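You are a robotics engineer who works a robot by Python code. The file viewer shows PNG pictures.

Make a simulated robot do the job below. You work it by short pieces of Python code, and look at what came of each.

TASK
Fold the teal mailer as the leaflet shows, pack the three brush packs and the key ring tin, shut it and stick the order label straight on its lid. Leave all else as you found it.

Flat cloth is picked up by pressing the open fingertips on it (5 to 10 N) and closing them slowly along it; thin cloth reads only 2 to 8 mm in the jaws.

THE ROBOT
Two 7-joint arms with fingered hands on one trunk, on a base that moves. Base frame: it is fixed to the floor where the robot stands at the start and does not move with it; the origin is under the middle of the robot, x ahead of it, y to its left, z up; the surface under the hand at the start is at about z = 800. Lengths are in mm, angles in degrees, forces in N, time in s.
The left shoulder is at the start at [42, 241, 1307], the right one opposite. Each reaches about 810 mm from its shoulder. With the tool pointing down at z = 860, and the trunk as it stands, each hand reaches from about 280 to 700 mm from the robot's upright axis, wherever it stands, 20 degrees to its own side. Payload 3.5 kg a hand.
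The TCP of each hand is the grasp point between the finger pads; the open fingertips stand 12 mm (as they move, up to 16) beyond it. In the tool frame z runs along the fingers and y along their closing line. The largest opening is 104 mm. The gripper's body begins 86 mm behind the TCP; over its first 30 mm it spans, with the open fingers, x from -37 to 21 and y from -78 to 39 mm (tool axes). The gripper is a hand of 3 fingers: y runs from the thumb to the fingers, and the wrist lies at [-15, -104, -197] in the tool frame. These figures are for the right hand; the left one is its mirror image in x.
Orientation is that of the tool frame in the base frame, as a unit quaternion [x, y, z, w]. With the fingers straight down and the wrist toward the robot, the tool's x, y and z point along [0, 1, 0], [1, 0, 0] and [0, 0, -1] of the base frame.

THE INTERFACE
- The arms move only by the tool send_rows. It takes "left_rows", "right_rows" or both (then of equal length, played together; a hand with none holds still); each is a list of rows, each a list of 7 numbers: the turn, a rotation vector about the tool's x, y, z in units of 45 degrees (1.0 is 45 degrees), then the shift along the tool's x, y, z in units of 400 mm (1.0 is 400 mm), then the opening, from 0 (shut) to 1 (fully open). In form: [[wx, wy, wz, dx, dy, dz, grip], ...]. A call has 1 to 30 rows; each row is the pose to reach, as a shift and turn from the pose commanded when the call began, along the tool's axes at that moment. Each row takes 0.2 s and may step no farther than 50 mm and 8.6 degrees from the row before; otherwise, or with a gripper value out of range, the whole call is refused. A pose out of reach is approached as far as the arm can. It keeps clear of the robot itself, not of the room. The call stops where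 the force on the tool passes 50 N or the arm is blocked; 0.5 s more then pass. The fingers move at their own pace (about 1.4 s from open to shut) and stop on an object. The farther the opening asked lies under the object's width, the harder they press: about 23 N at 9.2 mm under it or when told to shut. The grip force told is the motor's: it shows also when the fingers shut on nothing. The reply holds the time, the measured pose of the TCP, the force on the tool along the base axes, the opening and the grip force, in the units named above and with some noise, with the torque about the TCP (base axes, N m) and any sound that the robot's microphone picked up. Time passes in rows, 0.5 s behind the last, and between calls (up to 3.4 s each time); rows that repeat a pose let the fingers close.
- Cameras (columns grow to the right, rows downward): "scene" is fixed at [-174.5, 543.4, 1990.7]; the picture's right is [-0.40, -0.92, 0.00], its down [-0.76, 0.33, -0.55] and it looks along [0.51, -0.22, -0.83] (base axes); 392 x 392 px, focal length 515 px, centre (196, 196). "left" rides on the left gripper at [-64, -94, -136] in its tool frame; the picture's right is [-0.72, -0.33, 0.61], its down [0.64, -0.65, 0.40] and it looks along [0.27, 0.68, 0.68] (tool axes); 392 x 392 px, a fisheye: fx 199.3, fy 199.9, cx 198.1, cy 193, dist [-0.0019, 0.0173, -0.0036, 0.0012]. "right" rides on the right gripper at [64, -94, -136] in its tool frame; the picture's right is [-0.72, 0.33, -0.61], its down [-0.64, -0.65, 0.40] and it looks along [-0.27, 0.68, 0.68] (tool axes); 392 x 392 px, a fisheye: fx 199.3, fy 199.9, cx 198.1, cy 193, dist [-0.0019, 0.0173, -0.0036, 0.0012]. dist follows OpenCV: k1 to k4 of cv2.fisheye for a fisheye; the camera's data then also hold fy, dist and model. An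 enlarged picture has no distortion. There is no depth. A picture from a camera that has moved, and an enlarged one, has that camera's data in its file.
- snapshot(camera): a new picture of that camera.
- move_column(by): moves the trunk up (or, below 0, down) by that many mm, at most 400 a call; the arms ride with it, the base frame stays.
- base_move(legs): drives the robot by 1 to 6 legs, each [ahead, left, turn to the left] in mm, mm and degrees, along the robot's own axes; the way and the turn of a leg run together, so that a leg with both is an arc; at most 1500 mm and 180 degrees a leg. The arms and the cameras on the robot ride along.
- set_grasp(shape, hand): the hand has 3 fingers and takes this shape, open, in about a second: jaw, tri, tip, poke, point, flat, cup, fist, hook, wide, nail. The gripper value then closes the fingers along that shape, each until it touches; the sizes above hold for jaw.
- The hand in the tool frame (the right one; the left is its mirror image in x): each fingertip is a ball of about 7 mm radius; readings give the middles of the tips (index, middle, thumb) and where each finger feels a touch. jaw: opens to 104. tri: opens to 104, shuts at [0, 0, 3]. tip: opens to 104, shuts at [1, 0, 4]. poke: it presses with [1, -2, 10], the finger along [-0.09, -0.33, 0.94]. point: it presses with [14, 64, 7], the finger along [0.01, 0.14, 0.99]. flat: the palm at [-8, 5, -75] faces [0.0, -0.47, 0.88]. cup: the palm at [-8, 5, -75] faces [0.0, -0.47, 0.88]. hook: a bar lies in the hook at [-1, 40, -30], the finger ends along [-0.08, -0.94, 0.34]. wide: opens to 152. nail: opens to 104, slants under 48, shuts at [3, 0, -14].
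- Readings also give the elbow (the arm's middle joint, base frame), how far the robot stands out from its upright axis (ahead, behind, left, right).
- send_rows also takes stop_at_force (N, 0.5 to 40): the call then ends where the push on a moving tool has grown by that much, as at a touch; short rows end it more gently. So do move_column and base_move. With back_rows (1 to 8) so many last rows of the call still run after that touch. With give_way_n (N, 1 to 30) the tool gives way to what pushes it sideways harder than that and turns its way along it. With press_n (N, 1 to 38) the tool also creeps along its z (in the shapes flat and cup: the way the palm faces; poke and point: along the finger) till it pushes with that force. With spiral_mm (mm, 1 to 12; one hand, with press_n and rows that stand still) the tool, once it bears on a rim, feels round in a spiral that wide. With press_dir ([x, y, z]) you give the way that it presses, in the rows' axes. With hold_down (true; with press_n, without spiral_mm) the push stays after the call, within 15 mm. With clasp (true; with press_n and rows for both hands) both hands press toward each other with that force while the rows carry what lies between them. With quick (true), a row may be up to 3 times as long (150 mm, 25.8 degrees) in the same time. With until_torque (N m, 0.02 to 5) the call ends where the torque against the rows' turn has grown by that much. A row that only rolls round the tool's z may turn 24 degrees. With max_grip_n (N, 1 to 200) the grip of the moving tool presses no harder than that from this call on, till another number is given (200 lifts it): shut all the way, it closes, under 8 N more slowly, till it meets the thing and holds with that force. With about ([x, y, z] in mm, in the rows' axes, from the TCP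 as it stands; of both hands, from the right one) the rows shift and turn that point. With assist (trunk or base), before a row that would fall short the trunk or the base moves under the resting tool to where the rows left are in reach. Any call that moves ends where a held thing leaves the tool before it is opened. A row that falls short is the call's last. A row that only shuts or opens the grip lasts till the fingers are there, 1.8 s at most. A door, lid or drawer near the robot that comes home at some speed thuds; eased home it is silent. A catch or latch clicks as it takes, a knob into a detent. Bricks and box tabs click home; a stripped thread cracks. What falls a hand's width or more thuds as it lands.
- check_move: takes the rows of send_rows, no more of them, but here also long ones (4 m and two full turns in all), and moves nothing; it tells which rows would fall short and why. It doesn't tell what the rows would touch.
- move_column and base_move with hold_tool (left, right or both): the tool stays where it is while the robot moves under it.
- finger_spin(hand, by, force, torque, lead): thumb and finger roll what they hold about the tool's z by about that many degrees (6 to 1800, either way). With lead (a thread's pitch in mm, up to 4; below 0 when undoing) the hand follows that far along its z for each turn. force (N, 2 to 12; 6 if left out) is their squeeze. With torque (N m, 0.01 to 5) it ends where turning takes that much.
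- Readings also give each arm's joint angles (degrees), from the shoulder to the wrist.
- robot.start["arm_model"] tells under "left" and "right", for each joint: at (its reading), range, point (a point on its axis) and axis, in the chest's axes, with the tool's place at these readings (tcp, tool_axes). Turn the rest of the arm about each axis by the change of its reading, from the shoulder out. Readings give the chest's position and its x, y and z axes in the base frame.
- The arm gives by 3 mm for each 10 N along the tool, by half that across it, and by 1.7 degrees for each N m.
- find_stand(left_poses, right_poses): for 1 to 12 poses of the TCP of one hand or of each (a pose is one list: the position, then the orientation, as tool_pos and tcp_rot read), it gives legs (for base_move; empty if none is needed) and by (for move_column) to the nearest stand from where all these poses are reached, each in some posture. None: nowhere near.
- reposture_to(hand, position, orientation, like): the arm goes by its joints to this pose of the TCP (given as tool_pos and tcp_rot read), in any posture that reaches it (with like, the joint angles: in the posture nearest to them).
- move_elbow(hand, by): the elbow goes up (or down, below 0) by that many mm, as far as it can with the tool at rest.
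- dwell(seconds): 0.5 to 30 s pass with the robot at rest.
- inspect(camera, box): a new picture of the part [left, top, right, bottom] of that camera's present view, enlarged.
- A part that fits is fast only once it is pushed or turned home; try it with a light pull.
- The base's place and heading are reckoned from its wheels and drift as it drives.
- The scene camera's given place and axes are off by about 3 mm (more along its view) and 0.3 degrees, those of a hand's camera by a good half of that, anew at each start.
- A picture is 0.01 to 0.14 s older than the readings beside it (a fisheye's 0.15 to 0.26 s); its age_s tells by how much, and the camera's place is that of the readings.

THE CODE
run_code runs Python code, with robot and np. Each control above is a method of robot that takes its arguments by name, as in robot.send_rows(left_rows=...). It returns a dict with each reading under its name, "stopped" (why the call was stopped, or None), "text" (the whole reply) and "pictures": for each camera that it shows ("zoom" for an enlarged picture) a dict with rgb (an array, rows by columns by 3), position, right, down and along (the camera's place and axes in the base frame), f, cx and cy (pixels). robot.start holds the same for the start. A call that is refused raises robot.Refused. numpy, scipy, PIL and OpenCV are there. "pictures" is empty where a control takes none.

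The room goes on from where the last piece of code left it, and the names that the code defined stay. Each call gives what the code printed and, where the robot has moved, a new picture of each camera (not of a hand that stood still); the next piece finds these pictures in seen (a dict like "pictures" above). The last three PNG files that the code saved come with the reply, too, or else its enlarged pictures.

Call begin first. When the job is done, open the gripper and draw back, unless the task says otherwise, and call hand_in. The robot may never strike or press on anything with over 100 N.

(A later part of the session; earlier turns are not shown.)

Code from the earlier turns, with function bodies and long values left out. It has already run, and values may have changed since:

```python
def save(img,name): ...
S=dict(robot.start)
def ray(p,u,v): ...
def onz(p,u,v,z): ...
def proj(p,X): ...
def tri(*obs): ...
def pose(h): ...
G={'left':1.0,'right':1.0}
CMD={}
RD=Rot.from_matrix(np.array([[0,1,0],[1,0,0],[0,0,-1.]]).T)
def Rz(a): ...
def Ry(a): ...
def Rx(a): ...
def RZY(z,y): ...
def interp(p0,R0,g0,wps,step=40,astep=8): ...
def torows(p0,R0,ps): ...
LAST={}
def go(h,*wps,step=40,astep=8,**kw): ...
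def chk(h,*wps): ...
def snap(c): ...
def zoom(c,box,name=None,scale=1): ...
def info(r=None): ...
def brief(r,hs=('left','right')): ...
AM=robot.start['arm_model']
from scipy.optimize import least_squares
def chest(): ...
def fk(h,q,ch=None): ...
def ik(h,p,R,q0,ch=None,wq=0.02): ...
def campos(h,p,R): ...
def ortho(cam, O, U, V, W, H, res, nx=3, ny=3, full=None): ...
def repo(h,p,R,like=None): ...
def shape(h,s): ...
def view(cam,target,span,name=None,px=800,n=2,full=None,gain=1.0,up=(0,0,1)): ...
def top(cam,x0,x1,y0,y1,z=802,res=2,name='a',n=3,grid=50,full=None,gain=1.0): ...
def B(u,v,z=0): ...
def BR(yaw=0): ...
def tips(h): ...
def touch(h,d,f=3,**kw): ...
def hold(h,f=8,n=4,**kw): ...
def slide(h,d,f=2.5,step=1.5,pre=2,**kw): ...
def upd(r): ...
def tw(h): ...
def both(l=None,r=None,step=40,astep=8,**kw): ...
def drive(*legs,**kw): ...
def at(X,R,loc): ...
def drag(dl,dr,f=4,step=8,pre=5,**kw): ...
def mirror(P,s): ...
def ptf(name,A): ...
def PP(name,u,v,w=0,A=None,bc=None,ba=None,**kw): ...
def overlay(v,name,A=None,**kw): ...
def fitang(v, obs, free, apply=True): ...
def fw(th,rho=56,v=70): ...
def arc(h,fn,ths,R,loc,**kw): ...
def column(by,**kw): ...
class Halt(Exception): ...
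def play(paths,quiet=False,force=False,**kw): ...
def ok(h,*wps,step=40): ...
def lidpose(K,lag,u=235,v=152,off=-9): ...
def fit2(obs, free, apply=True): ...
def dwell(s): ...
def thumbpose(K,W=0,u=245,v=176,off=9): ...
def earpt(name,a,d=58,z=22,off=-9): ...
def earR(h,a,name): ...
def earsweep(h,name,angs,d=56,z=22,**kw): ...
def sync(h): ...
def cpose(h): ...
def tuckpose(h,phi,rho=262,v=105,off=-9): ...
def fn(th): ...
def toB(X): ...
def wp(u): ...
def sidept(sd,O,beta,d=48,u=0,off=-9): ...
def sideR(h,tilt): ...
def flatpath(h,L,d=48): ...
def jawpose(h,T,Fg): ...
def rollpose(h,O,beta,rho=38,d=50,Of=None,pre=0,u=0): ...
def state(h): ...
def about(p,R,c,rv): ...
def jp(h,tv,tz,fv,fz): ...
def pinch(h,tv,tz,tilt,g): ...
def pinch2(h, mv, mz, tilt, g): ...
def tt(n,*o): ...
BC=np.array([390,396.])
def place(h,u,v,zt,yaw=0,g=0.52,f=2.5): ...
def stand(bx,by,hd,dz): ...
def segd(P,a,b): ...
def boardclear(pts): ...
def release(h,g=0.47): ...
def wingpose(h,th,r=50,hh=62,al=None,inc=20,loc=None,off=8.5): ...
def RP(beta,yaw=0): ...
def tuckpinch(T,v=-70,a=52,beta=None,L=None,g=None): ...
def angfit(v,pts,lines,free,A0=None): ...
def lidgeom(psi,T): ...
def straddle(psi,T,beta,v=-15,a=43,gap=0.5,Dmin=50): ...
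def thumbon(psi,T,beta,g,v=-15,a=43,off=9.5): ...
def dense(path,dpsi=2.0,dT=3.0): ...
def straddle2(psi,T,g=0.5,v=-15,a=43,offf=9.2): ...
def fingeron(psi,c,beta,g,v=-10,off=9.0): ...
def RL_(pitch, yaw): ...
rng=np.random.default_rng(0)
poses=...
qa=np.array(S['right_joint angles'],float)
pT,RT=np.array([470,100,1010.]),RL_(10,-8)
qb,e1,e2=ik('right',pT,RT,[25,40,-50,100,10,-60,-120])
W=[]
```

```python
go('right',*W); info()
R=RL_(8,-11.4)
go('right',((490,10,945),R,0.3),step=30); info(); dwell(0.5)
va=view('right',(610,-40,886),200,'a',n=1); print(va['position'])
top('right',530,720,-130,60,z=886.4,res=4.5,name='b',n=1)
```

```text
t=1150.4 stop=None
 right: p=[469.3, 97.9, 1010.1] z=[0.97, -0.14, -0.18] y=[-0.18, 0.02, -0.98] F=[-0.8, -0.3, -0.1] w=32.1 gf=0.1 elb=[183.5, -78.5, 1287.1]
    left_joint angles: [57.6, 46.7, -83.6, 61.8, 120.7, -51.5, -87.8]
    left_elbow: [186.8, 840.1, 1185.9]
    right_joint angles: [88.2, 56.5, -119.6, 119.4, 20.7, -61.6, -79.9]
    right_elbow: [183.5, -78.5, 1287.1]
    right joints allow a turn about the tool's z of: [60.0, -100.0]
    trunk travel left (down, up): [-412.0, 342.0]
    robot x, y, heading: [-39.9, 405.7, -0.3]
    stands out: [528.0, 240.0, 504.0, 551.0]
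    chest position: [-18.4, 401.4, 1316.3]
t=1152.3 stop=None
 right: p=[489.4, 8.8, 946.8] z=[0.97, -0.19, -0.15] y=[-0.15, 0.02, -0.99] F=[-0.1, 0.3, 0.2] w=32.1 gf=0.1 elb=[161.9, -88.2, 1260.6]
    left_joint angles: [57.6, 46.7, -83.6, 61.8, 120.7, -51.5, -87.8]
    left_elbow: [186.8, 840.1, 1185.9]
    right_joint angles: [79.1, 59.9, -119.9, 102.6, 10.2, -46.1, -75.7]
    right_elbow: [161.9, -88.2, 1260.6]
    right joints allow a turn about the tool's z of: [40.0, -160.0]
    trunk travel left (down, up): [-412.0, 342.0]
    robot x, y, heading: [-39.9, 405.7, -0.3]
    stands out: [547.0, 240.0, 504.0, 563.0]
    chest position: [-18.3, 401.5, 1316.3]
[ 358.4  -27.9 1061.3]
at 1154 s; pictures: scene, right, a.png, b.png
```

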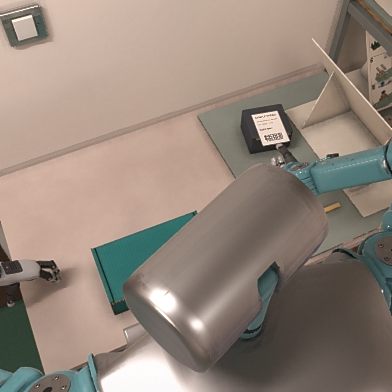

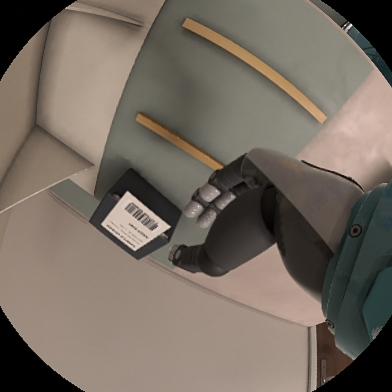

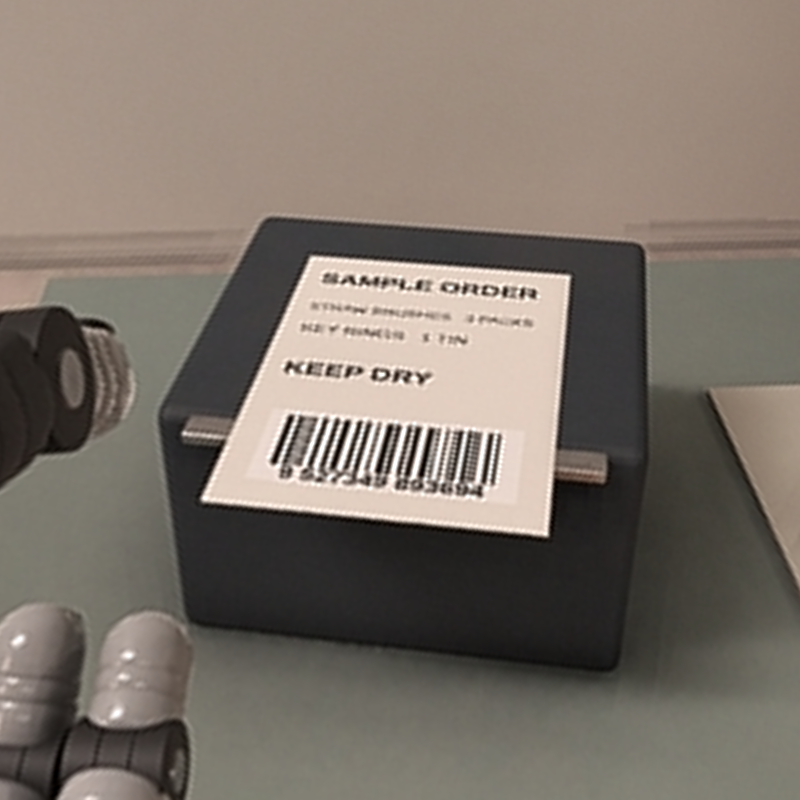

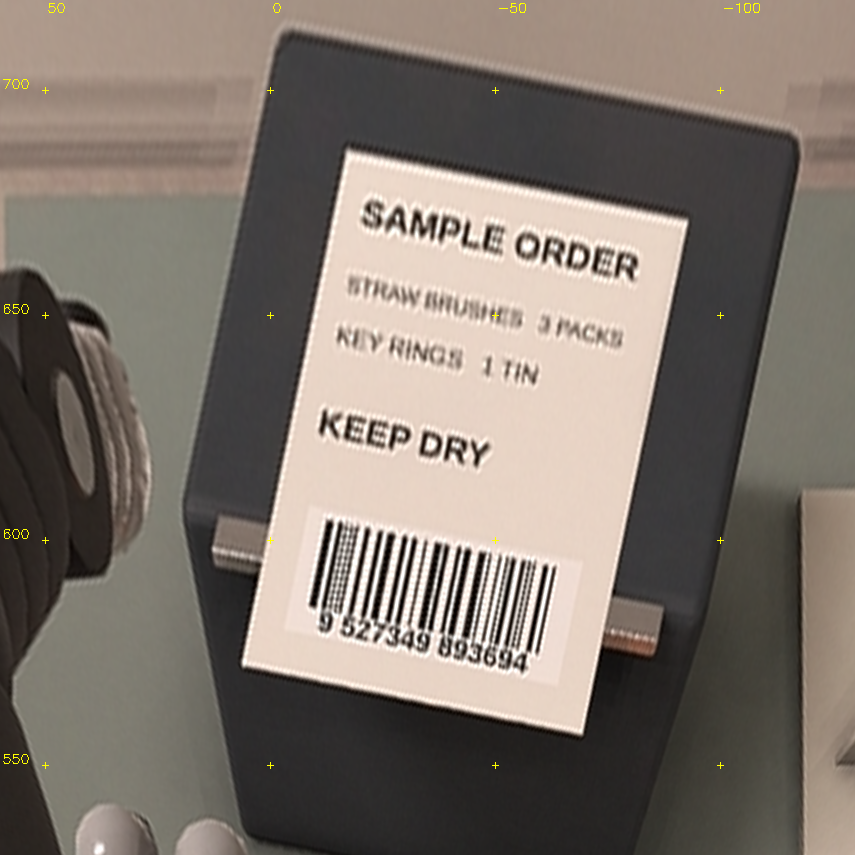

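```python
R=RL_(8,-11.4)
go('right',((520,-22,895),R,0.3),step=20); dwell(0.5); print(tips('right').round(1))
vb=view('right',(600,-35,886),170,'b',n=1); print(vb['position'])
vc=view('left',(580,-30,886),170,'c',n=1)
```

```text
t=1157.4 stop=None
 right: p=[517.9, -22.6, 895.3] z=[0.97, -0.2, -0.15] y=[-0.15, 0.02, -0.99] F=[-0.4, -0.3, -0.1] w=32.1 gf=0.0 elb=[181.5, -67.5, 1231.3]
[[518.4 -30.3 872.4]
 [520.9 -12.9 873.3]
 [525.5 -24.4 918.5]]
[ 387.5  -61.4 1009.9]
at 1159 s; pictures: scene, right, b.png, c.png
```

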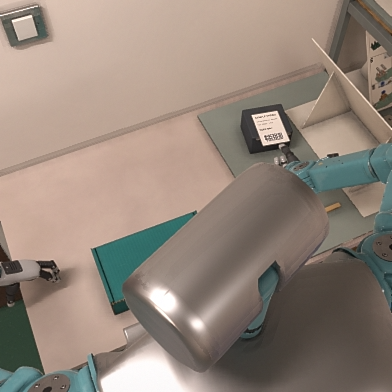

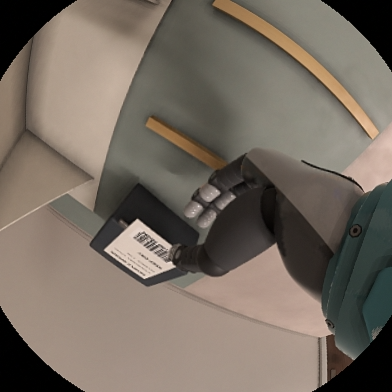

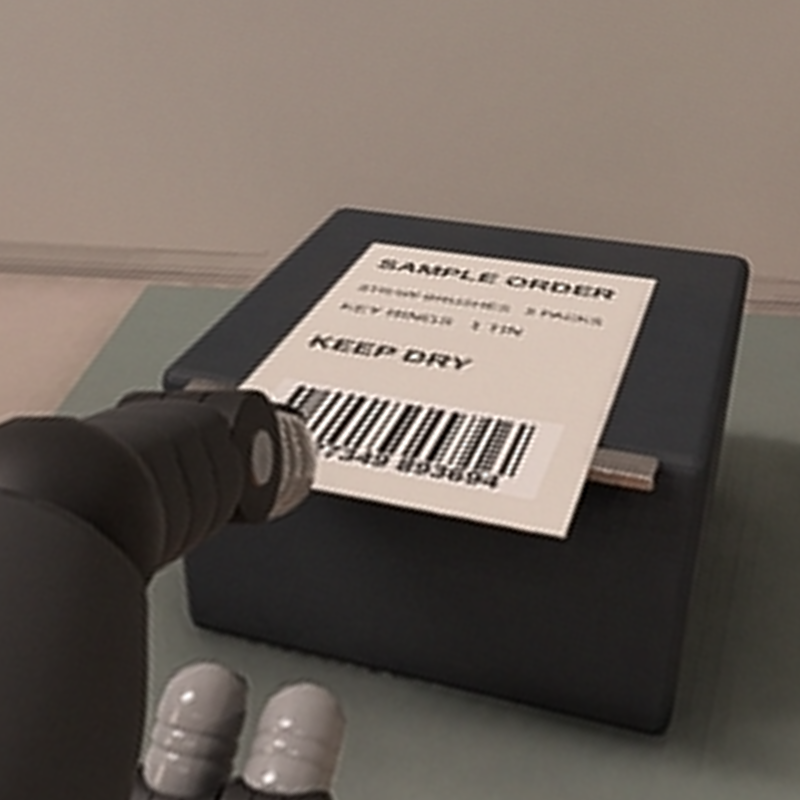

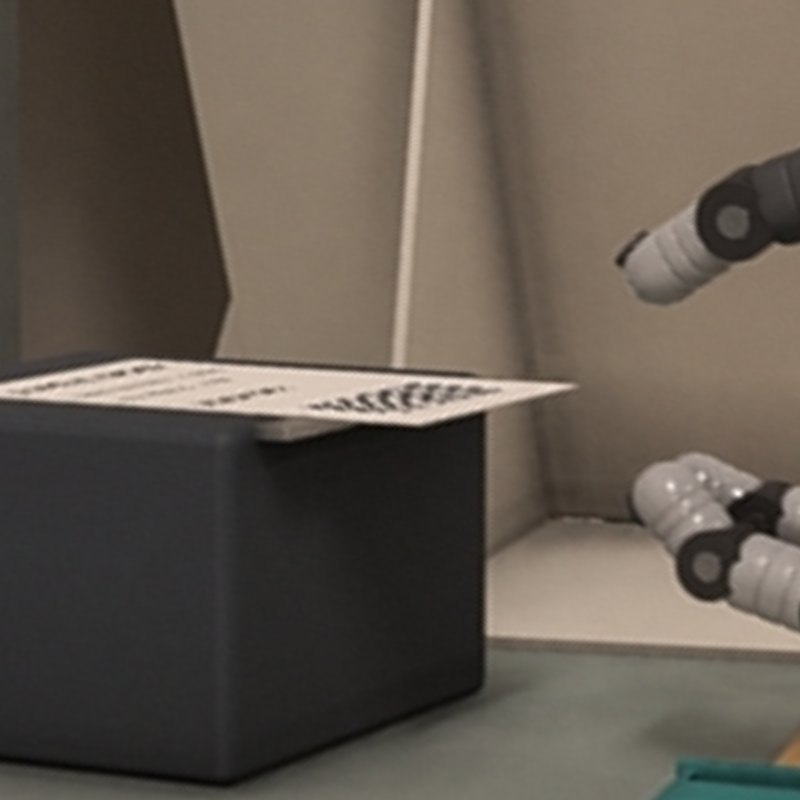

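```python
tp=tips('right'); pr=proj(vc,tp); print(pr.round(0))
d=(pr[2]-[657,272]+pr[1]-[662,492])/2; print('bias',d)
NL,r1=tri((va,202,502),(vc,419+d[0],425+d[1])); NR,r2=tri((va,549,537),(vb,566,537),(vc,578+d[0],386+d[1]))
FR,r3=tri((va,571,274),(vb,656,280),(vc,140+d[0],359+d[1]))
print(NL.round(1),r1,NR.round(1),r2,FR.round(1),r3,np.linalg.norm(NL-NR),np.linalg.norm(FR-NR))
for z in(886,887.5,889):
    for v,L in((va,[(202,502),(549,537),(571,274),(309,255)]),(vb,[(566,537),(656,280),(373,243)])):
        P=np.array([onz(v,*a,z) for a in L]); print(z,P[:,:2].round(1).tolist(),np.linalg.norm(np.diff(P,axis=0),axis=1).round(1))
```

```text
[[684. 474.]
 [654. 481.]
 [646. 255.]]
bias [ -9.  -14.1]
[568.1   5.4 888.7] [0.6, 0.6] [552.8 -69.4 888.7] [0.9, 0.7, 0.2] [663.3 -91.9 889.5] [1.4, 0.8, 0.6] 76.37406189046735 112.77951792886255
886 [[572.3, 6.1], [556.8, -69.6], [672.2, -93.2], [687.7, -16.3]] [ 77.2 117.7  78.4]
886 [[555.7, -70.0], [669.6, -93.0], [685.3, -16.9]] [116.3  77.8]
887.5 [[570.5, 5.8], [555.1, -69.2], [669.5, -92.6], [684.8, -16.4]] [ 76.6 116.7  77.8]
887.5 [[553.6, -69.9], [666.2, -92.7], [681.7, -17.4]] [114.9  76.8]
889 [[568.6, 5.5], [553.4, -68.9], [666.8, -92.1], [682.0, -16.5]] [ 75.9 115.7  77.1]
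889 [[551.6, -69.8], [662.8, -92.3], [678.1, -17.9]] [113.4  75.9]
at 1159 s; pictures: none, as the robot has not moved
```

```python
CMD.clear()
R=RL_(12,-11.5); PIN=np.array([-1,-0.5,3.5])
ax=Rz(-11.5).apply([1,0,0]); X0=np.array([560.5,-32,888.7])
go('right',(at(X0-ax*20,R,PIN),R,0.22),step=10,quiet=True)
go('right',(at(X0+ax*13,R,PIN),R,0.22),step=6,stop_at_force=3); dwell(0.5); print(tips('right').round(1), pose('right')[0]+pose('right')[1].apply(PIN), X0+ax*13)
vb=view('right',(590,-35,886),130,'b',n=1)
vc=view('left',(570,-30,886),130,'c',n=1)
```

```text
t=1164.2 stop=None
 right: p=[568.5, -35.0, 889.0] z=[0.96, -0.19, -0.2] y=[-0.2, 0.04, -0.98] F=[0.1, 0.9, 0.7] w=22.1 gf=0.1 elb=[217.7, -30.5, 1234.7]
[[566.7 -40.8 870.4]
 [570.9 -24.  869.2]
 [574.9 -36.8 907.5]] [572.2 -34.9 889. ] [573.2 -34.6 888.7]
at 1167 s; pictures: scene, right, b.png, c.png
```

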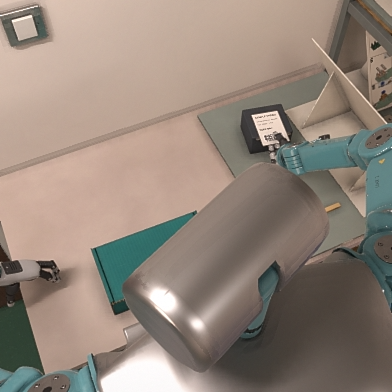

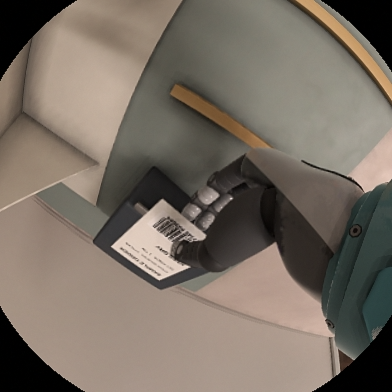

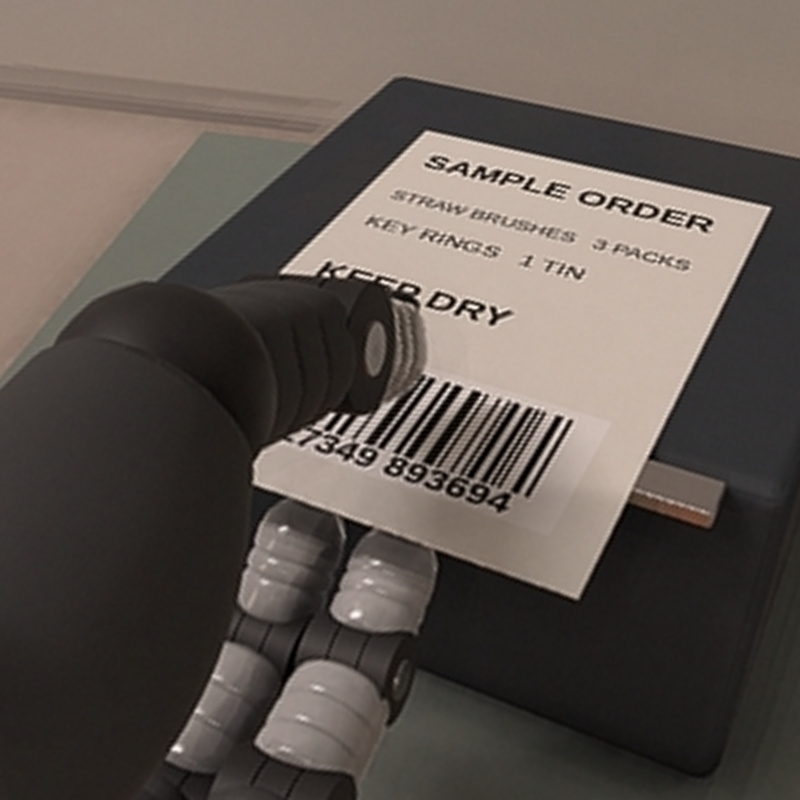

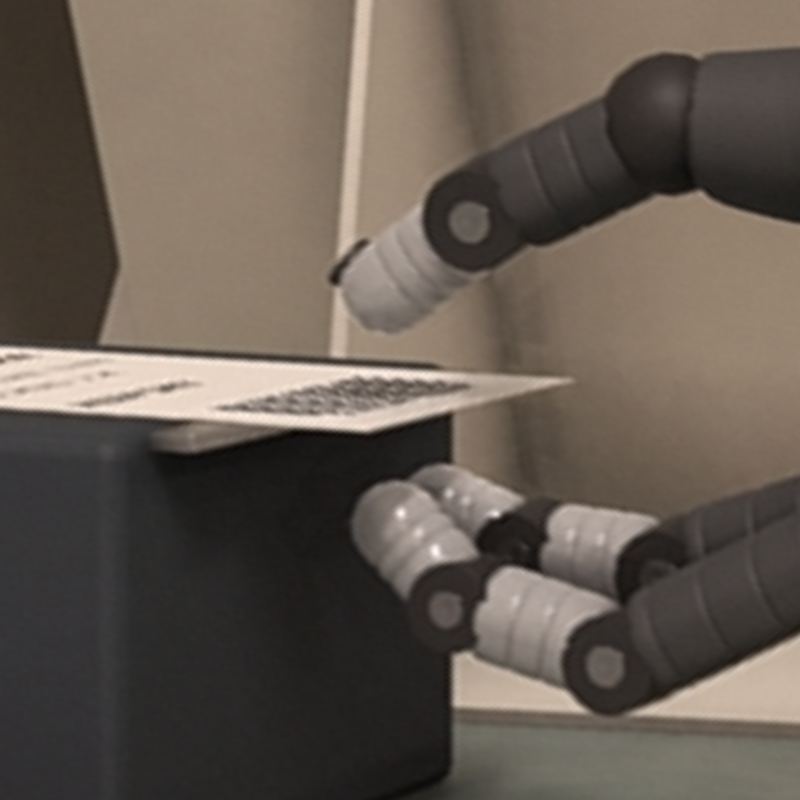

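```python
p,R=cpose('right'); p=p+[0.5,0,-0.8]
go('right',(p,R,0.1),(p,R,0.1),quiet=True)
go('right',(p,R,0.0),(p,R,0.0),(p,R,0.0),max_grip_n=14); print(S['right_touch'],S['right_fingertips'],S['right_ft_torque'])
vc=view('left',(600,-30,886),200,'c',n=1)
go('right',(p-ax*12+[0,0,1.5],),step=2,stop_at_force=8); print(S['right_touch'],S['right_ft_torque'])
vb=view('right',(600,-35,886),170,'b',n=1)
va=view('left',(600,-30,886),200,'a',n=1)
```

```text
t=1171.1 stop=stopped in row 1 (right hand): the held thing left the tool; the commanded pose is now the measured one
 right: p=[569.8, -34.0, 887.7] z=[0.96, -0.19, -0.2] y=[-0.2, 0.04, -0.98] F=[1.2, -0.4, 1.6] w=7.9 gf=13.7 elb=[218.7, -31.2, 1231.7]
Traceback (most recent call last):
  File "code190", line 3, in <module>
    go('right',(p,R,0.0),(p,R,0.0),(p,R,0.0),max_grip_n=14); print(S['right_touch'],S['right_fingertips'],S['right_ft_torque'])
    ~~^^^^^^^^^^^^^^^^^^^^^^^^^^^^^^^^^^^^^^^^^^^^^^^^^^^^^
  File "code5", line 57, in go
    return play({h:interp(p0,R0,G[h],wps,step,astep)},**kw)
  File "code49", line 24, in play
    if not force: raise Halt('stopped/short')
                  ^^^^^^^^^^^^^^^^^^^^^^^^^^^
Halt: stopped/short
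at 1171 s; pictures: scene, right
```

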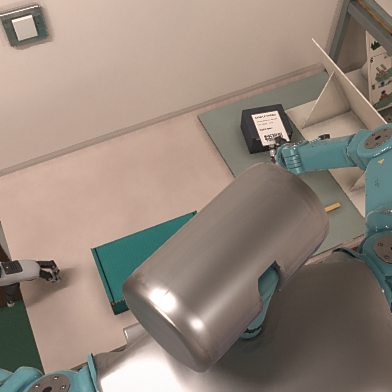

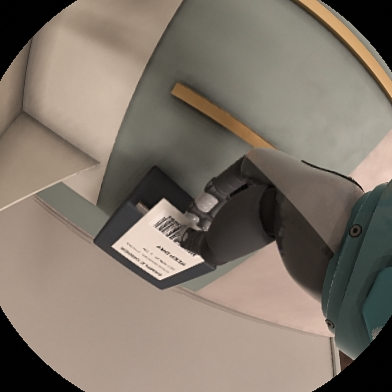

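```python
print(LAST['r']['text'])
r=dwell(0.5); print({k:S[k] for k in S if k.startswith('right')})
vb=view('right',(590,-35,886),130,'b',n=1)
vc=view('left',(570,-30,886),130,'c',n=1)
```

```text
t: 1171.1
left_tool_pos: [430.3, 689.7, 850.7]
left_tcp_rot: [0.996, 0.087, -0.001, 0.003]
left_wrist_force: [-0.3, -0.4, 0.0]
left_mean force: [-0.45, -0.03, -0.03]
left_ft_torque: [0.0, -0.01, -0.02]
left_gripper_width: 97.5
left_grasp_force: 0.0
left_shape: jaw
left_fingertips: [[-5.5, 57.1, 3.5], [11.0, 59.8, 3.9], [0.5, -58.9, 2.4]]
left_joint angles: [57.3, 46.3, -83.5, 61.1, 120.9, -51.5, -88.3]
left_elbow: [192.0, 842.7, 1187.0]
right_tool_pos: [569.8, -34.0, 887.7]
right_tcp_rot: [-0.492, 0.6, -0.488, 0.399]
right_wrist_force: [1.2, -0.4, 1.6]
right_mean force: [-0.75, -0.09, 1.18]
right_ft_torque: [-0.02, 0.0, -0.01]
right_gripper_width: 7.9
right_grasp_force: 13.7
right_shape: jaw
right_fingertips: [[6.4, 4.7, 1.9], [-9.7, 7.3, 2.3], [1.7, -6.1, 0.9]]
right_touch: [[6.0, 0.9, 0.3], [-9.8, 1.5, 1.1], [1.1, -0.2, 2.6]]
right_joint angles: [76.2, 43.5, -125.5, 65.7, 23.3, -22.2, -79.2]
right_elbow: [218.7, -31.2, 1231.7]
right joints allow a turn about the tool's z of: [90.0, -100.0]
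trunk travel left (down, up): [-414.0, 340.0]
robot x, y, heading: [-39.9, 405.7, -0.3]
stands out: [625.0, 240.0, 503.0, 504.0]
chest position: [-19.6, 403.1, 1320.0]
chest axes: [[0.9985, -0.0036, -0.0546], [0.0036, 1.0, -0.0001], [0.0546, -0.0001, 0.9985]]
stops so far: 1
stopped in row 1 (right hand): the held thing left the tool; the commanded pose is now the measured one
{'right_tool_pos': [569.0, -33.8, 887.5], 'right_tcp_rot': [-0.492, 0.6, -0.489, 0.399], 'right_wrist_force': [0.4, -0.4, 1.2], 'right_ft_torque': [0.01, -0.01, 0.01], 'right_gripper_width': 4.1, 'right_grasp_force': 14.0, 'right_shape': 'jaw', 'right_fingertips': [[6.5, 5.3, 2.4], [-11.1, 5.9, 1.7], [1.7, -6.1, 0.9]], 'right_joint angles': [76.1, 43.6, -125.5, 65.9, 23.2, -22.2, -79.1], 'right_elbow': [216.4, -30.0, 1234.8], "right joints allow a turn about the tool's z of": [90.0, -100.0], 'right hand out of reach, approached as far as the arm can': "row 22 (row 22: the arm would meet the robot's body; short by 5.0 mm and 4.0 degrees)", 'right_mean force': [-0.32, -0.52, 2.49], 'right_touch': [[6.5, 0.4, 2.7], [-11.0, 0.2, 0.8], [0.4, -1.1, 2.2]], 'right_still pressing with': 18}
at 1176 s; pictures: scene, right, b.png, c.png
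```

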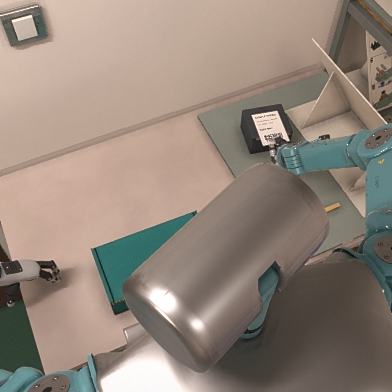

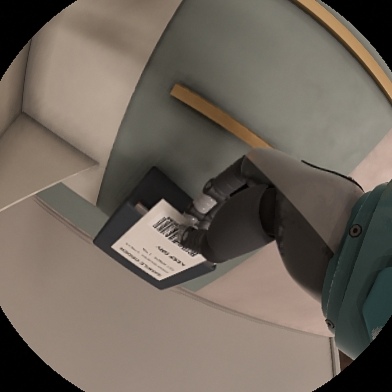

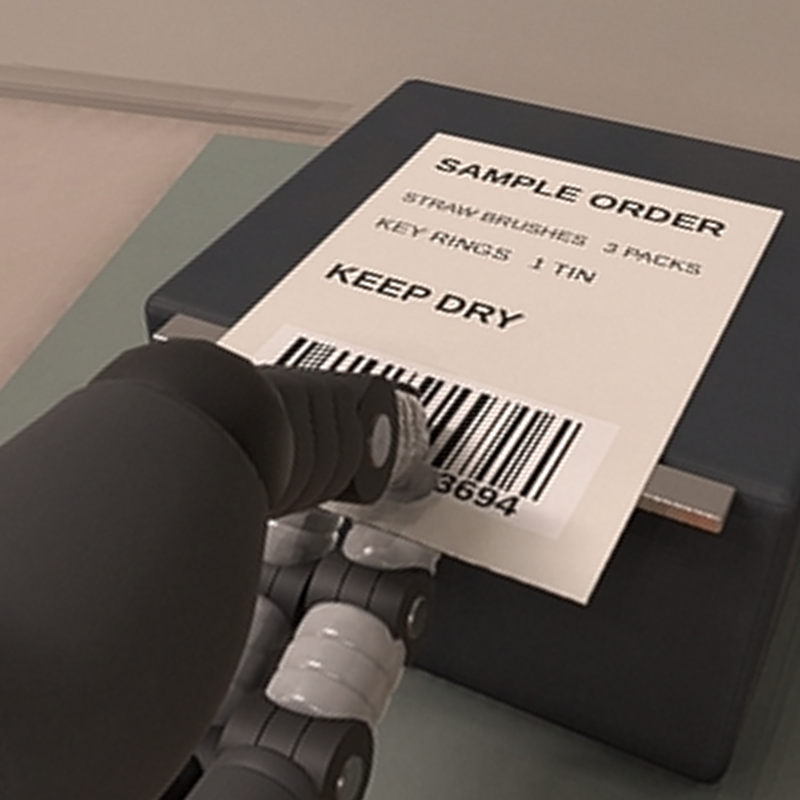

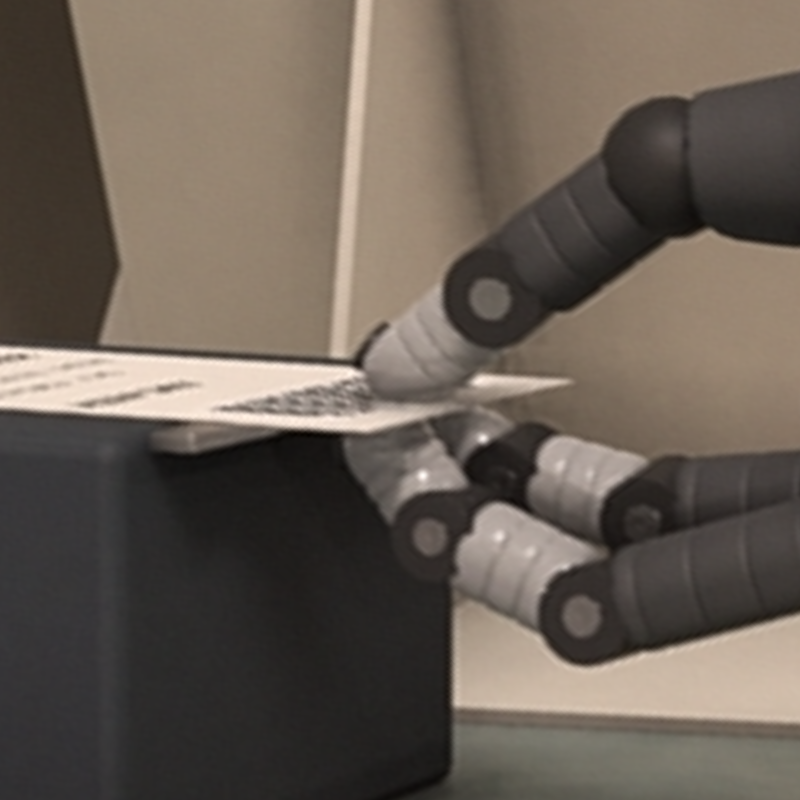

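```python
CMD.clear(); print(G)
p,R=cpose('right')
try: go('right',(p-ax*12+[0,0,1.5],R,0.0),step=2,stop_at_force=8)
except Halt as e: print(e)
print(S['right_touch'],S['right_ft_torque'])
vb=view('right',(600,-35,886),170,'b',n=1)
va=view('left',(610,-30,886),200,'a',n=1)
```

```text
{'left': 1.0, 'right': 0.0}
t=1179.4 stop=None
 right: p=[558.8, -31.8, 889.2] z=[0.96, -0.19, -0.2] y=[-0.2, 0.04, -0.98] F=[0.4, 0.0, 0.1] w=4.0 gf=13.5 elb=[210.8, -39.8, 1237.7]
[[6.0, -0.4, 1.7], [-10.5, 0.9, 0.8], [1.0, -0.4, 2.2]] [-0.02, -0.03, -0.01]
at 1181 s; pictures: scene, right, b.png, a.png
```

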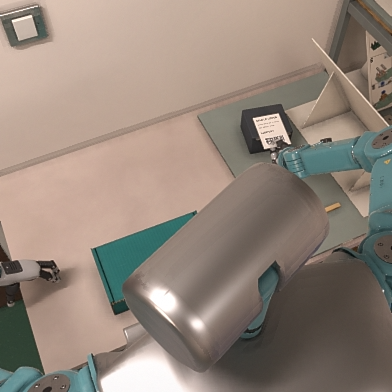

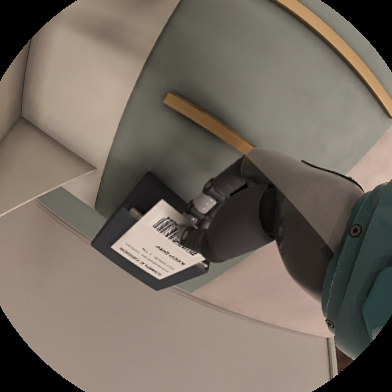

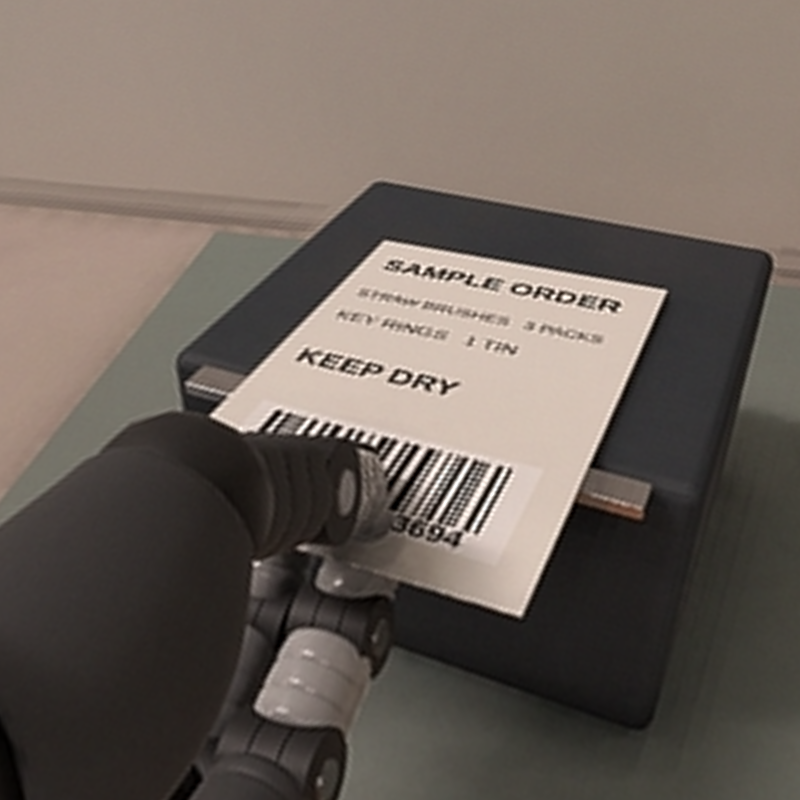

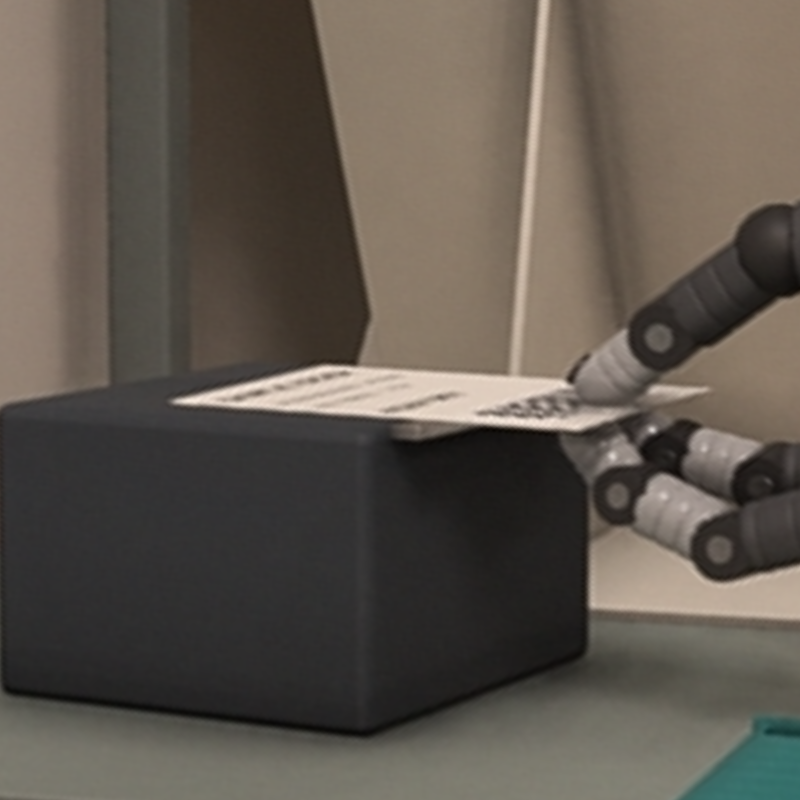

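```python
p,R=cpose('right')
try:
    go('right',(p-ax*15+[0,0,12],),(p-ax*40+[0,0,45],),step=5)
except Halt as e: print(e)
dwell(1); print(S['right_touch'],S['right_ft_torque'])
c=pose('right')[0]+ax*45
vb=view('right',c,170,'b',n=1)
va=view('left',c,220,'a',n=1)
```

```text
t=1185.9 stop=None
 right: p=[519.3, -24.0, 932.8] z=[0.96, -0.19, -0.2] y=[-0.2, 0.04, -0.98] F=[0.2, 0.5, -0.2] w=3.7 gf=14.6 elb=[178.6, -77.2, 1269.5]
[[6.2, -0.1, 1.7], [-11.2, 1.1, 1.5], [2.4, -0.1, 2.6]] [0.02, -0.01, 0.01]
at 1188 s; pictures: scene, right, b.png, a.png
```

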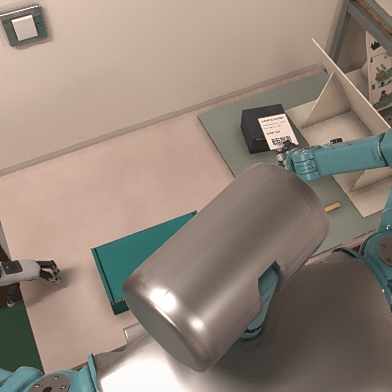

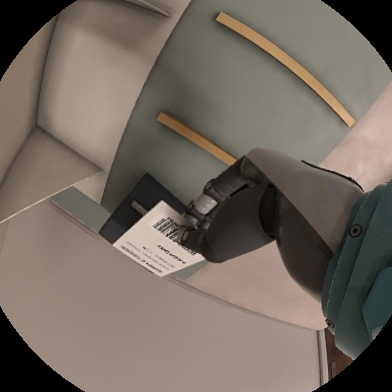

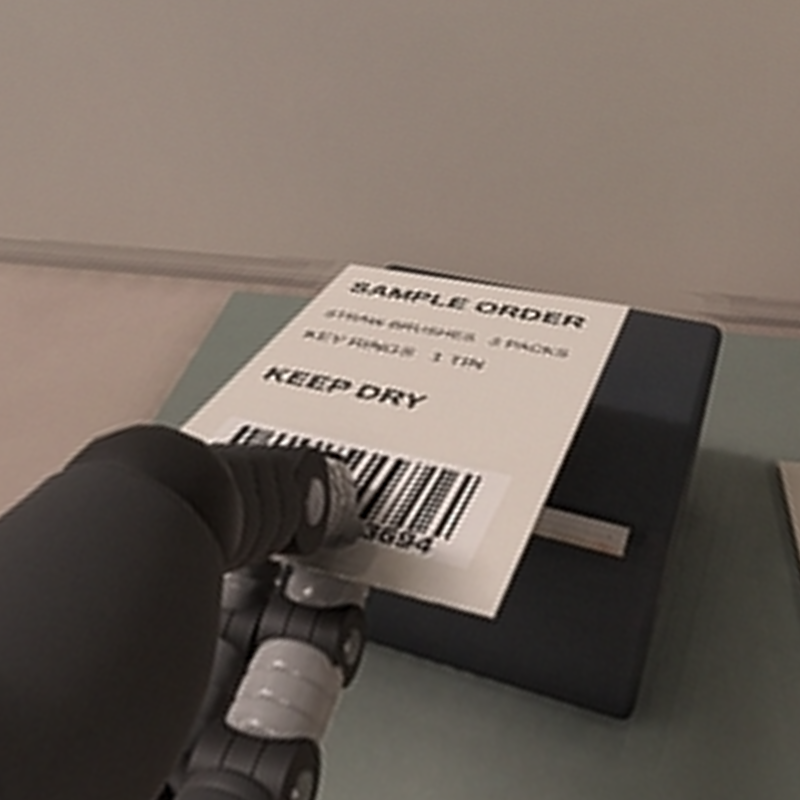

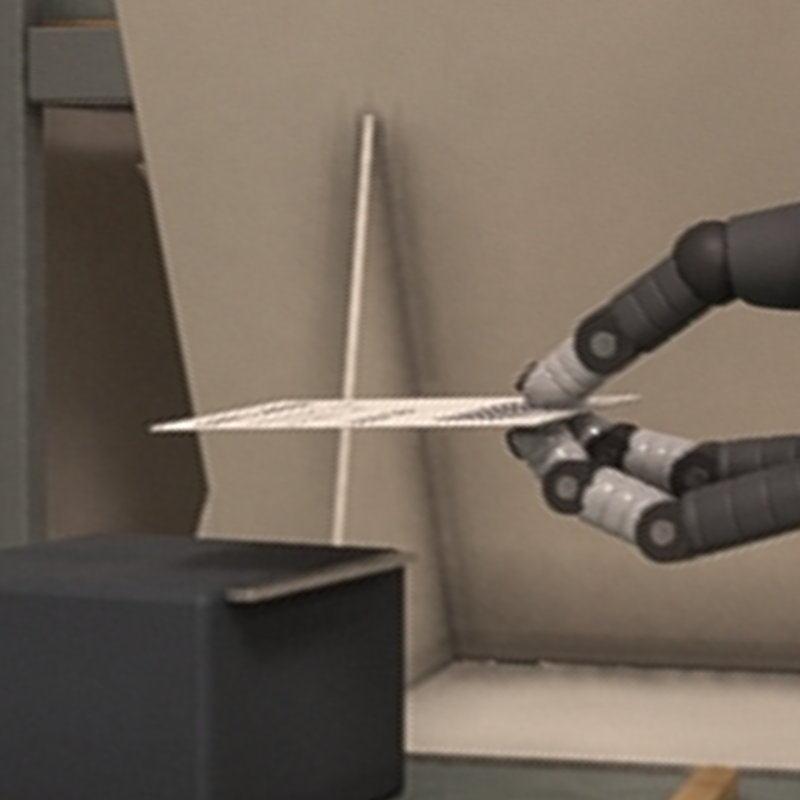

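```python
wps=[((480,60,955),RL_(14,-8)),((400,230,960),RL_(20,-3)),((342,381,950),RL_(28,-1))]
print(ok('right',*wps))
try: go('right',*wps,step=20,astep=3)
except Halt as e: print(e)
dwell(0.5); info(); print(S['right_touch'])
c=pose('right')[0]+[45,0,-15]
vb=view('right',c,170,'b',n=1)
va=view('left',c+[0,0,-20],220,'a',n=1)
vc=view('right',B(0,0,75),400,'c',n=2)
```

```text
ok
t=1195.6 stop=None
 right: p=[342.5, 381.0, 949.7] z=[0.88, -0.02, -0.47] y=[-0.47, 0.01, -0.89] F=[0.1, 0.1, -0.8] w=4.2 gf=14.2 elb=[285.3, 137.7, 1215.2]
    left_joint angles: [57.2, 46.1, -83.5, 60.7, 121.0, -51.5, -88.6]
    left_elbow: [189.4, 838.8, 1186.7]
    right_joint angles: [74.9, 9.1, -111.4, 112.2, 39.9, -85.6, -65.2]
    right_elbow: [281.6, 140.8, 1213.2]
    trunk travel left (down, up): [-414.0, 340.0]
    robot x, y, heading: [-39.9, 405.7, -0.3]
    stands out: [512.0, 240.0, 502.0, 328.0]
    chest position: [-19.0, 401.1, 1320.7]
[[6.8, -0.3, 1.9], [-11.5, 1.4, 2.3], [0.8, -0.2, 2.6]]
at 1199 s; pictures: scene, right, b.png, a.png, c.png
```

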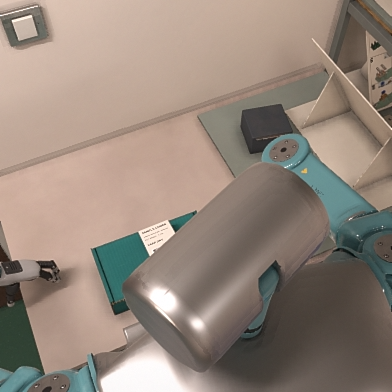

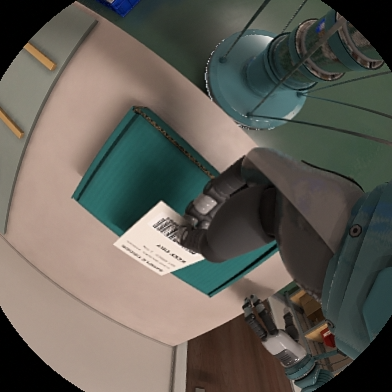

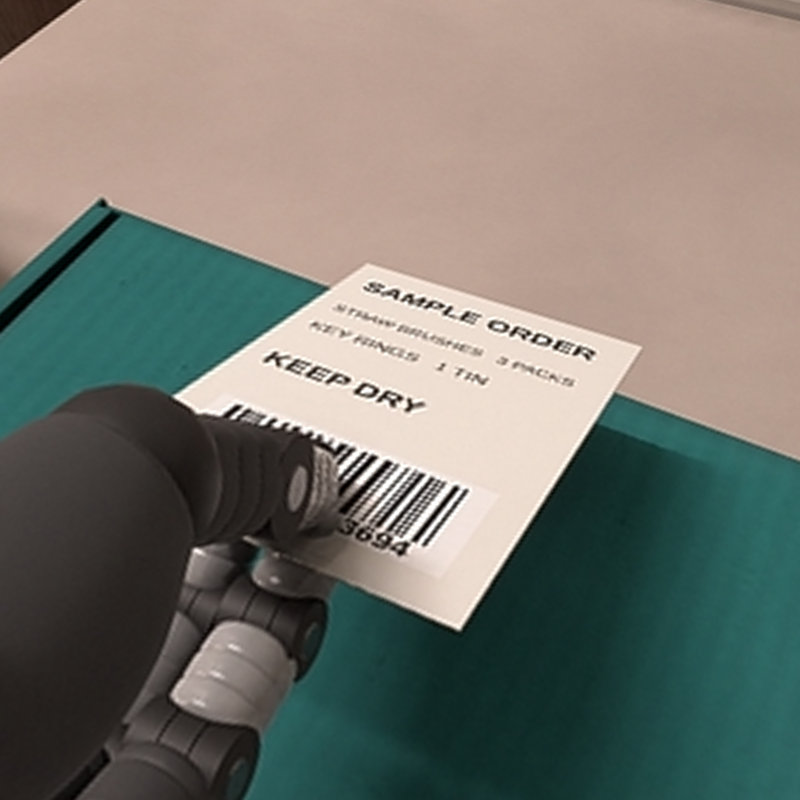

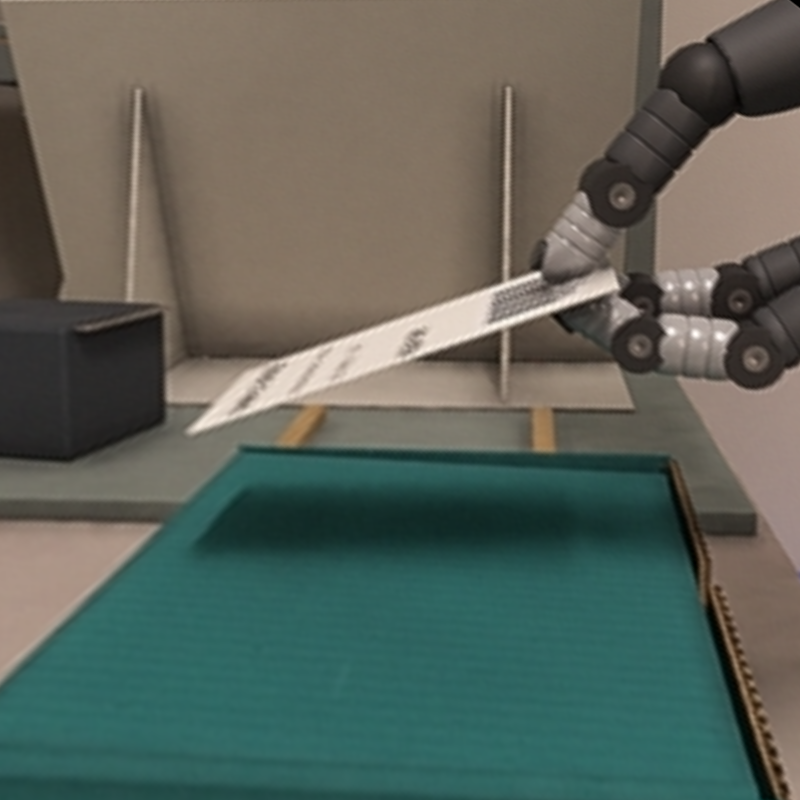

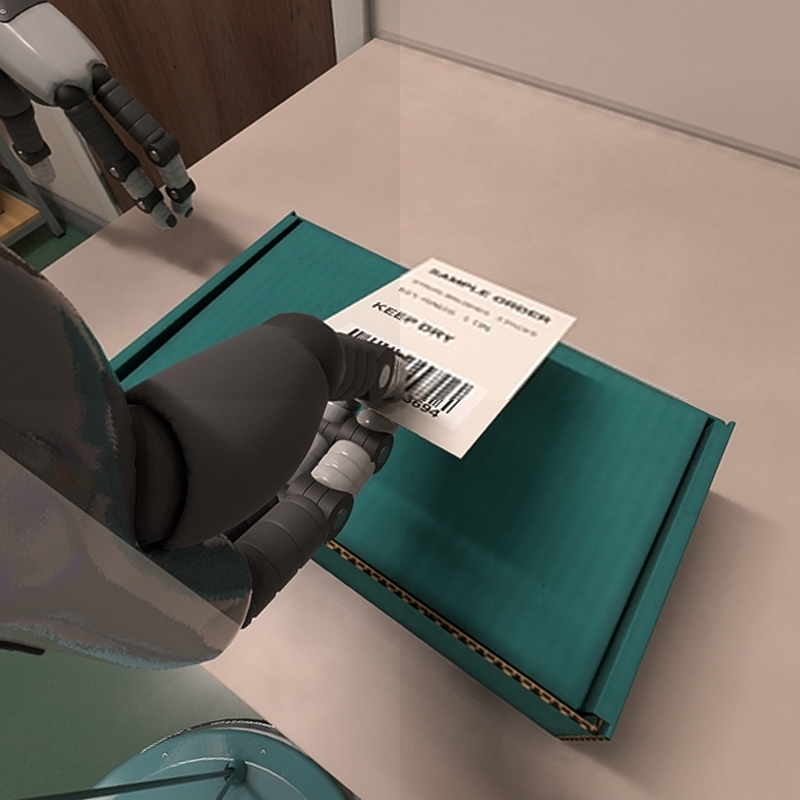

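```python
LW,LL=76.0,114.0
def labpts(x):  # far-edge middle (3), yaw, slope (far end down), roll
    Rl=Rz(x[3])*Ry(x[4])*Rx(x[5]); F=np.array(x[:3])
    return {k:F+Rl.apply(o) for k,o in dict(FL=(0,LW/2,0),FR=(0,-LW/2,0),NL=(-LL,LW/2,0),NR=(-LL,-LW/2,0)).items()},Rl
def ptline(v,a,b,px):
    A,Bq=proj(v,np.array([a,b])); d=(Bq-A)/np.linalg.norm(Bq-A); return d[0]*(px[1]-A[1])-d[1]*(px[0]-A[0])
p,R=pose('right'); PT_=p+R.apply(np.mean(S['right_touch'],0))
def f(x):
    P,Rl=labpts(x); e=[]
    for k,px in dict(FL=(366,263),FR=(642,347),NR=(461,631)).items(): e+=list(proj(vb,P[k][None])[0]-px)
    e+=[ptline(vb,P['FL'],P['NL'],(173,398)),ptline(vb,P['NL'],P['NR'],(245,541))]
    for k,px in dict(FL=(186,433),FR=(250,368),NL=(620,288),NR=(613,268)).items(): e+=list((proj(va,P[k][None])[0]+x[6:8]-px)*0.7)
    e+=[(PT_-P['FL'])@Rl.apply([0,0,1])*2]+list(x[6:8]/10)
    return e
s=least_squares(f,[440,380,915,-1,18,0,0,0]); print(s.x.round(2),s.fun.round(1)); LAB=s.x[:6]
P,Rl=labpts(LAB); LF=R.inv().apply(LAB[:3]-p); LR=R.inv()*Rl; print('in tool',LF.round(1),PT_.round(1))
for nm,px,z in[('BL',(293,212),877),('BR',(733,422),877),('FRw',(610,738),877),('hingeL',(318,226),875.5),('hingeM',(580,352),875.5),('hingeR',(705,417),875.5),('frontR',(596,724),874),('frontM',(330,542),874)]:
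    print(nm,onz(vc,*px,z).round(1))
```

```text
[443.2 380.1 915.3  -0.7  18.6  -2.   19.    7.6] [ 1.8 -2.6 -2.  -0.4 -0.9  2.   1.5  1.2  0.8 -1.1 -0.2  4.7  0.6  3.4 -1.5 -7.1 -0.8  1.9  0.8]
in tool [ -1.6 -16.6 104.7] [344.7 381.8 948. ]
BL [465.1 534.3 877. ]
BR [461.8 256.7 877. ]
FRw [306.5 257.9 877. ]
hingeL [464.7 513.8 875.5]
hingeM [462.2 335.4 875.5]
hingeR [458.5 268.5 875.5]
frontR [308.3 262.9 874. ]
frontM [308.1 383.6 874. ]
at 1199 s; pictures: none, as the robot has not moved
```

```python
def labpose(F,yaw,slope,roll=0):
    Rl=Rz(yaw)*Ry(slope)*Rx(roll); R=Rl*LR.inv(); return np.array(F,float)-R.apply(LF),R
w=labpose((443.5,379.5,895),-0.7,20,-0.4); w2=labpose((443.5,379.5,879.5),-0.7,20,-0.4)
try: go('right',w,w2,step=5,astep=1)
except Halt as e: print(e)
dwell(0.5); print(tips('right').round(1))
va=view('left',(390,380,885),200,'a',n=1)
vb=view('right',(410,380,885),200,'b',n=1)
top('scene',330,490,300,560,z=875.5,res=3.5,name='c',n=1)
```

```text
t=1202.5 stop=None
 right: p=[344.9, 379.6, 915.7] z=[0.88, -0.01, -0.48] y=[-0.48, 0.04, -0.88] F=[-0.5, 0.5, 0.3] w=4.2 gf=14.0 elb=[277.2, 132.9, 1199.9]
[[345.4 373.8 910.4]
 [344.  390.2 910.5]
 [348.8 378.4 920.3]]
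at 1206 s; pictures: scene, right, a.png, b.png, c.png
```

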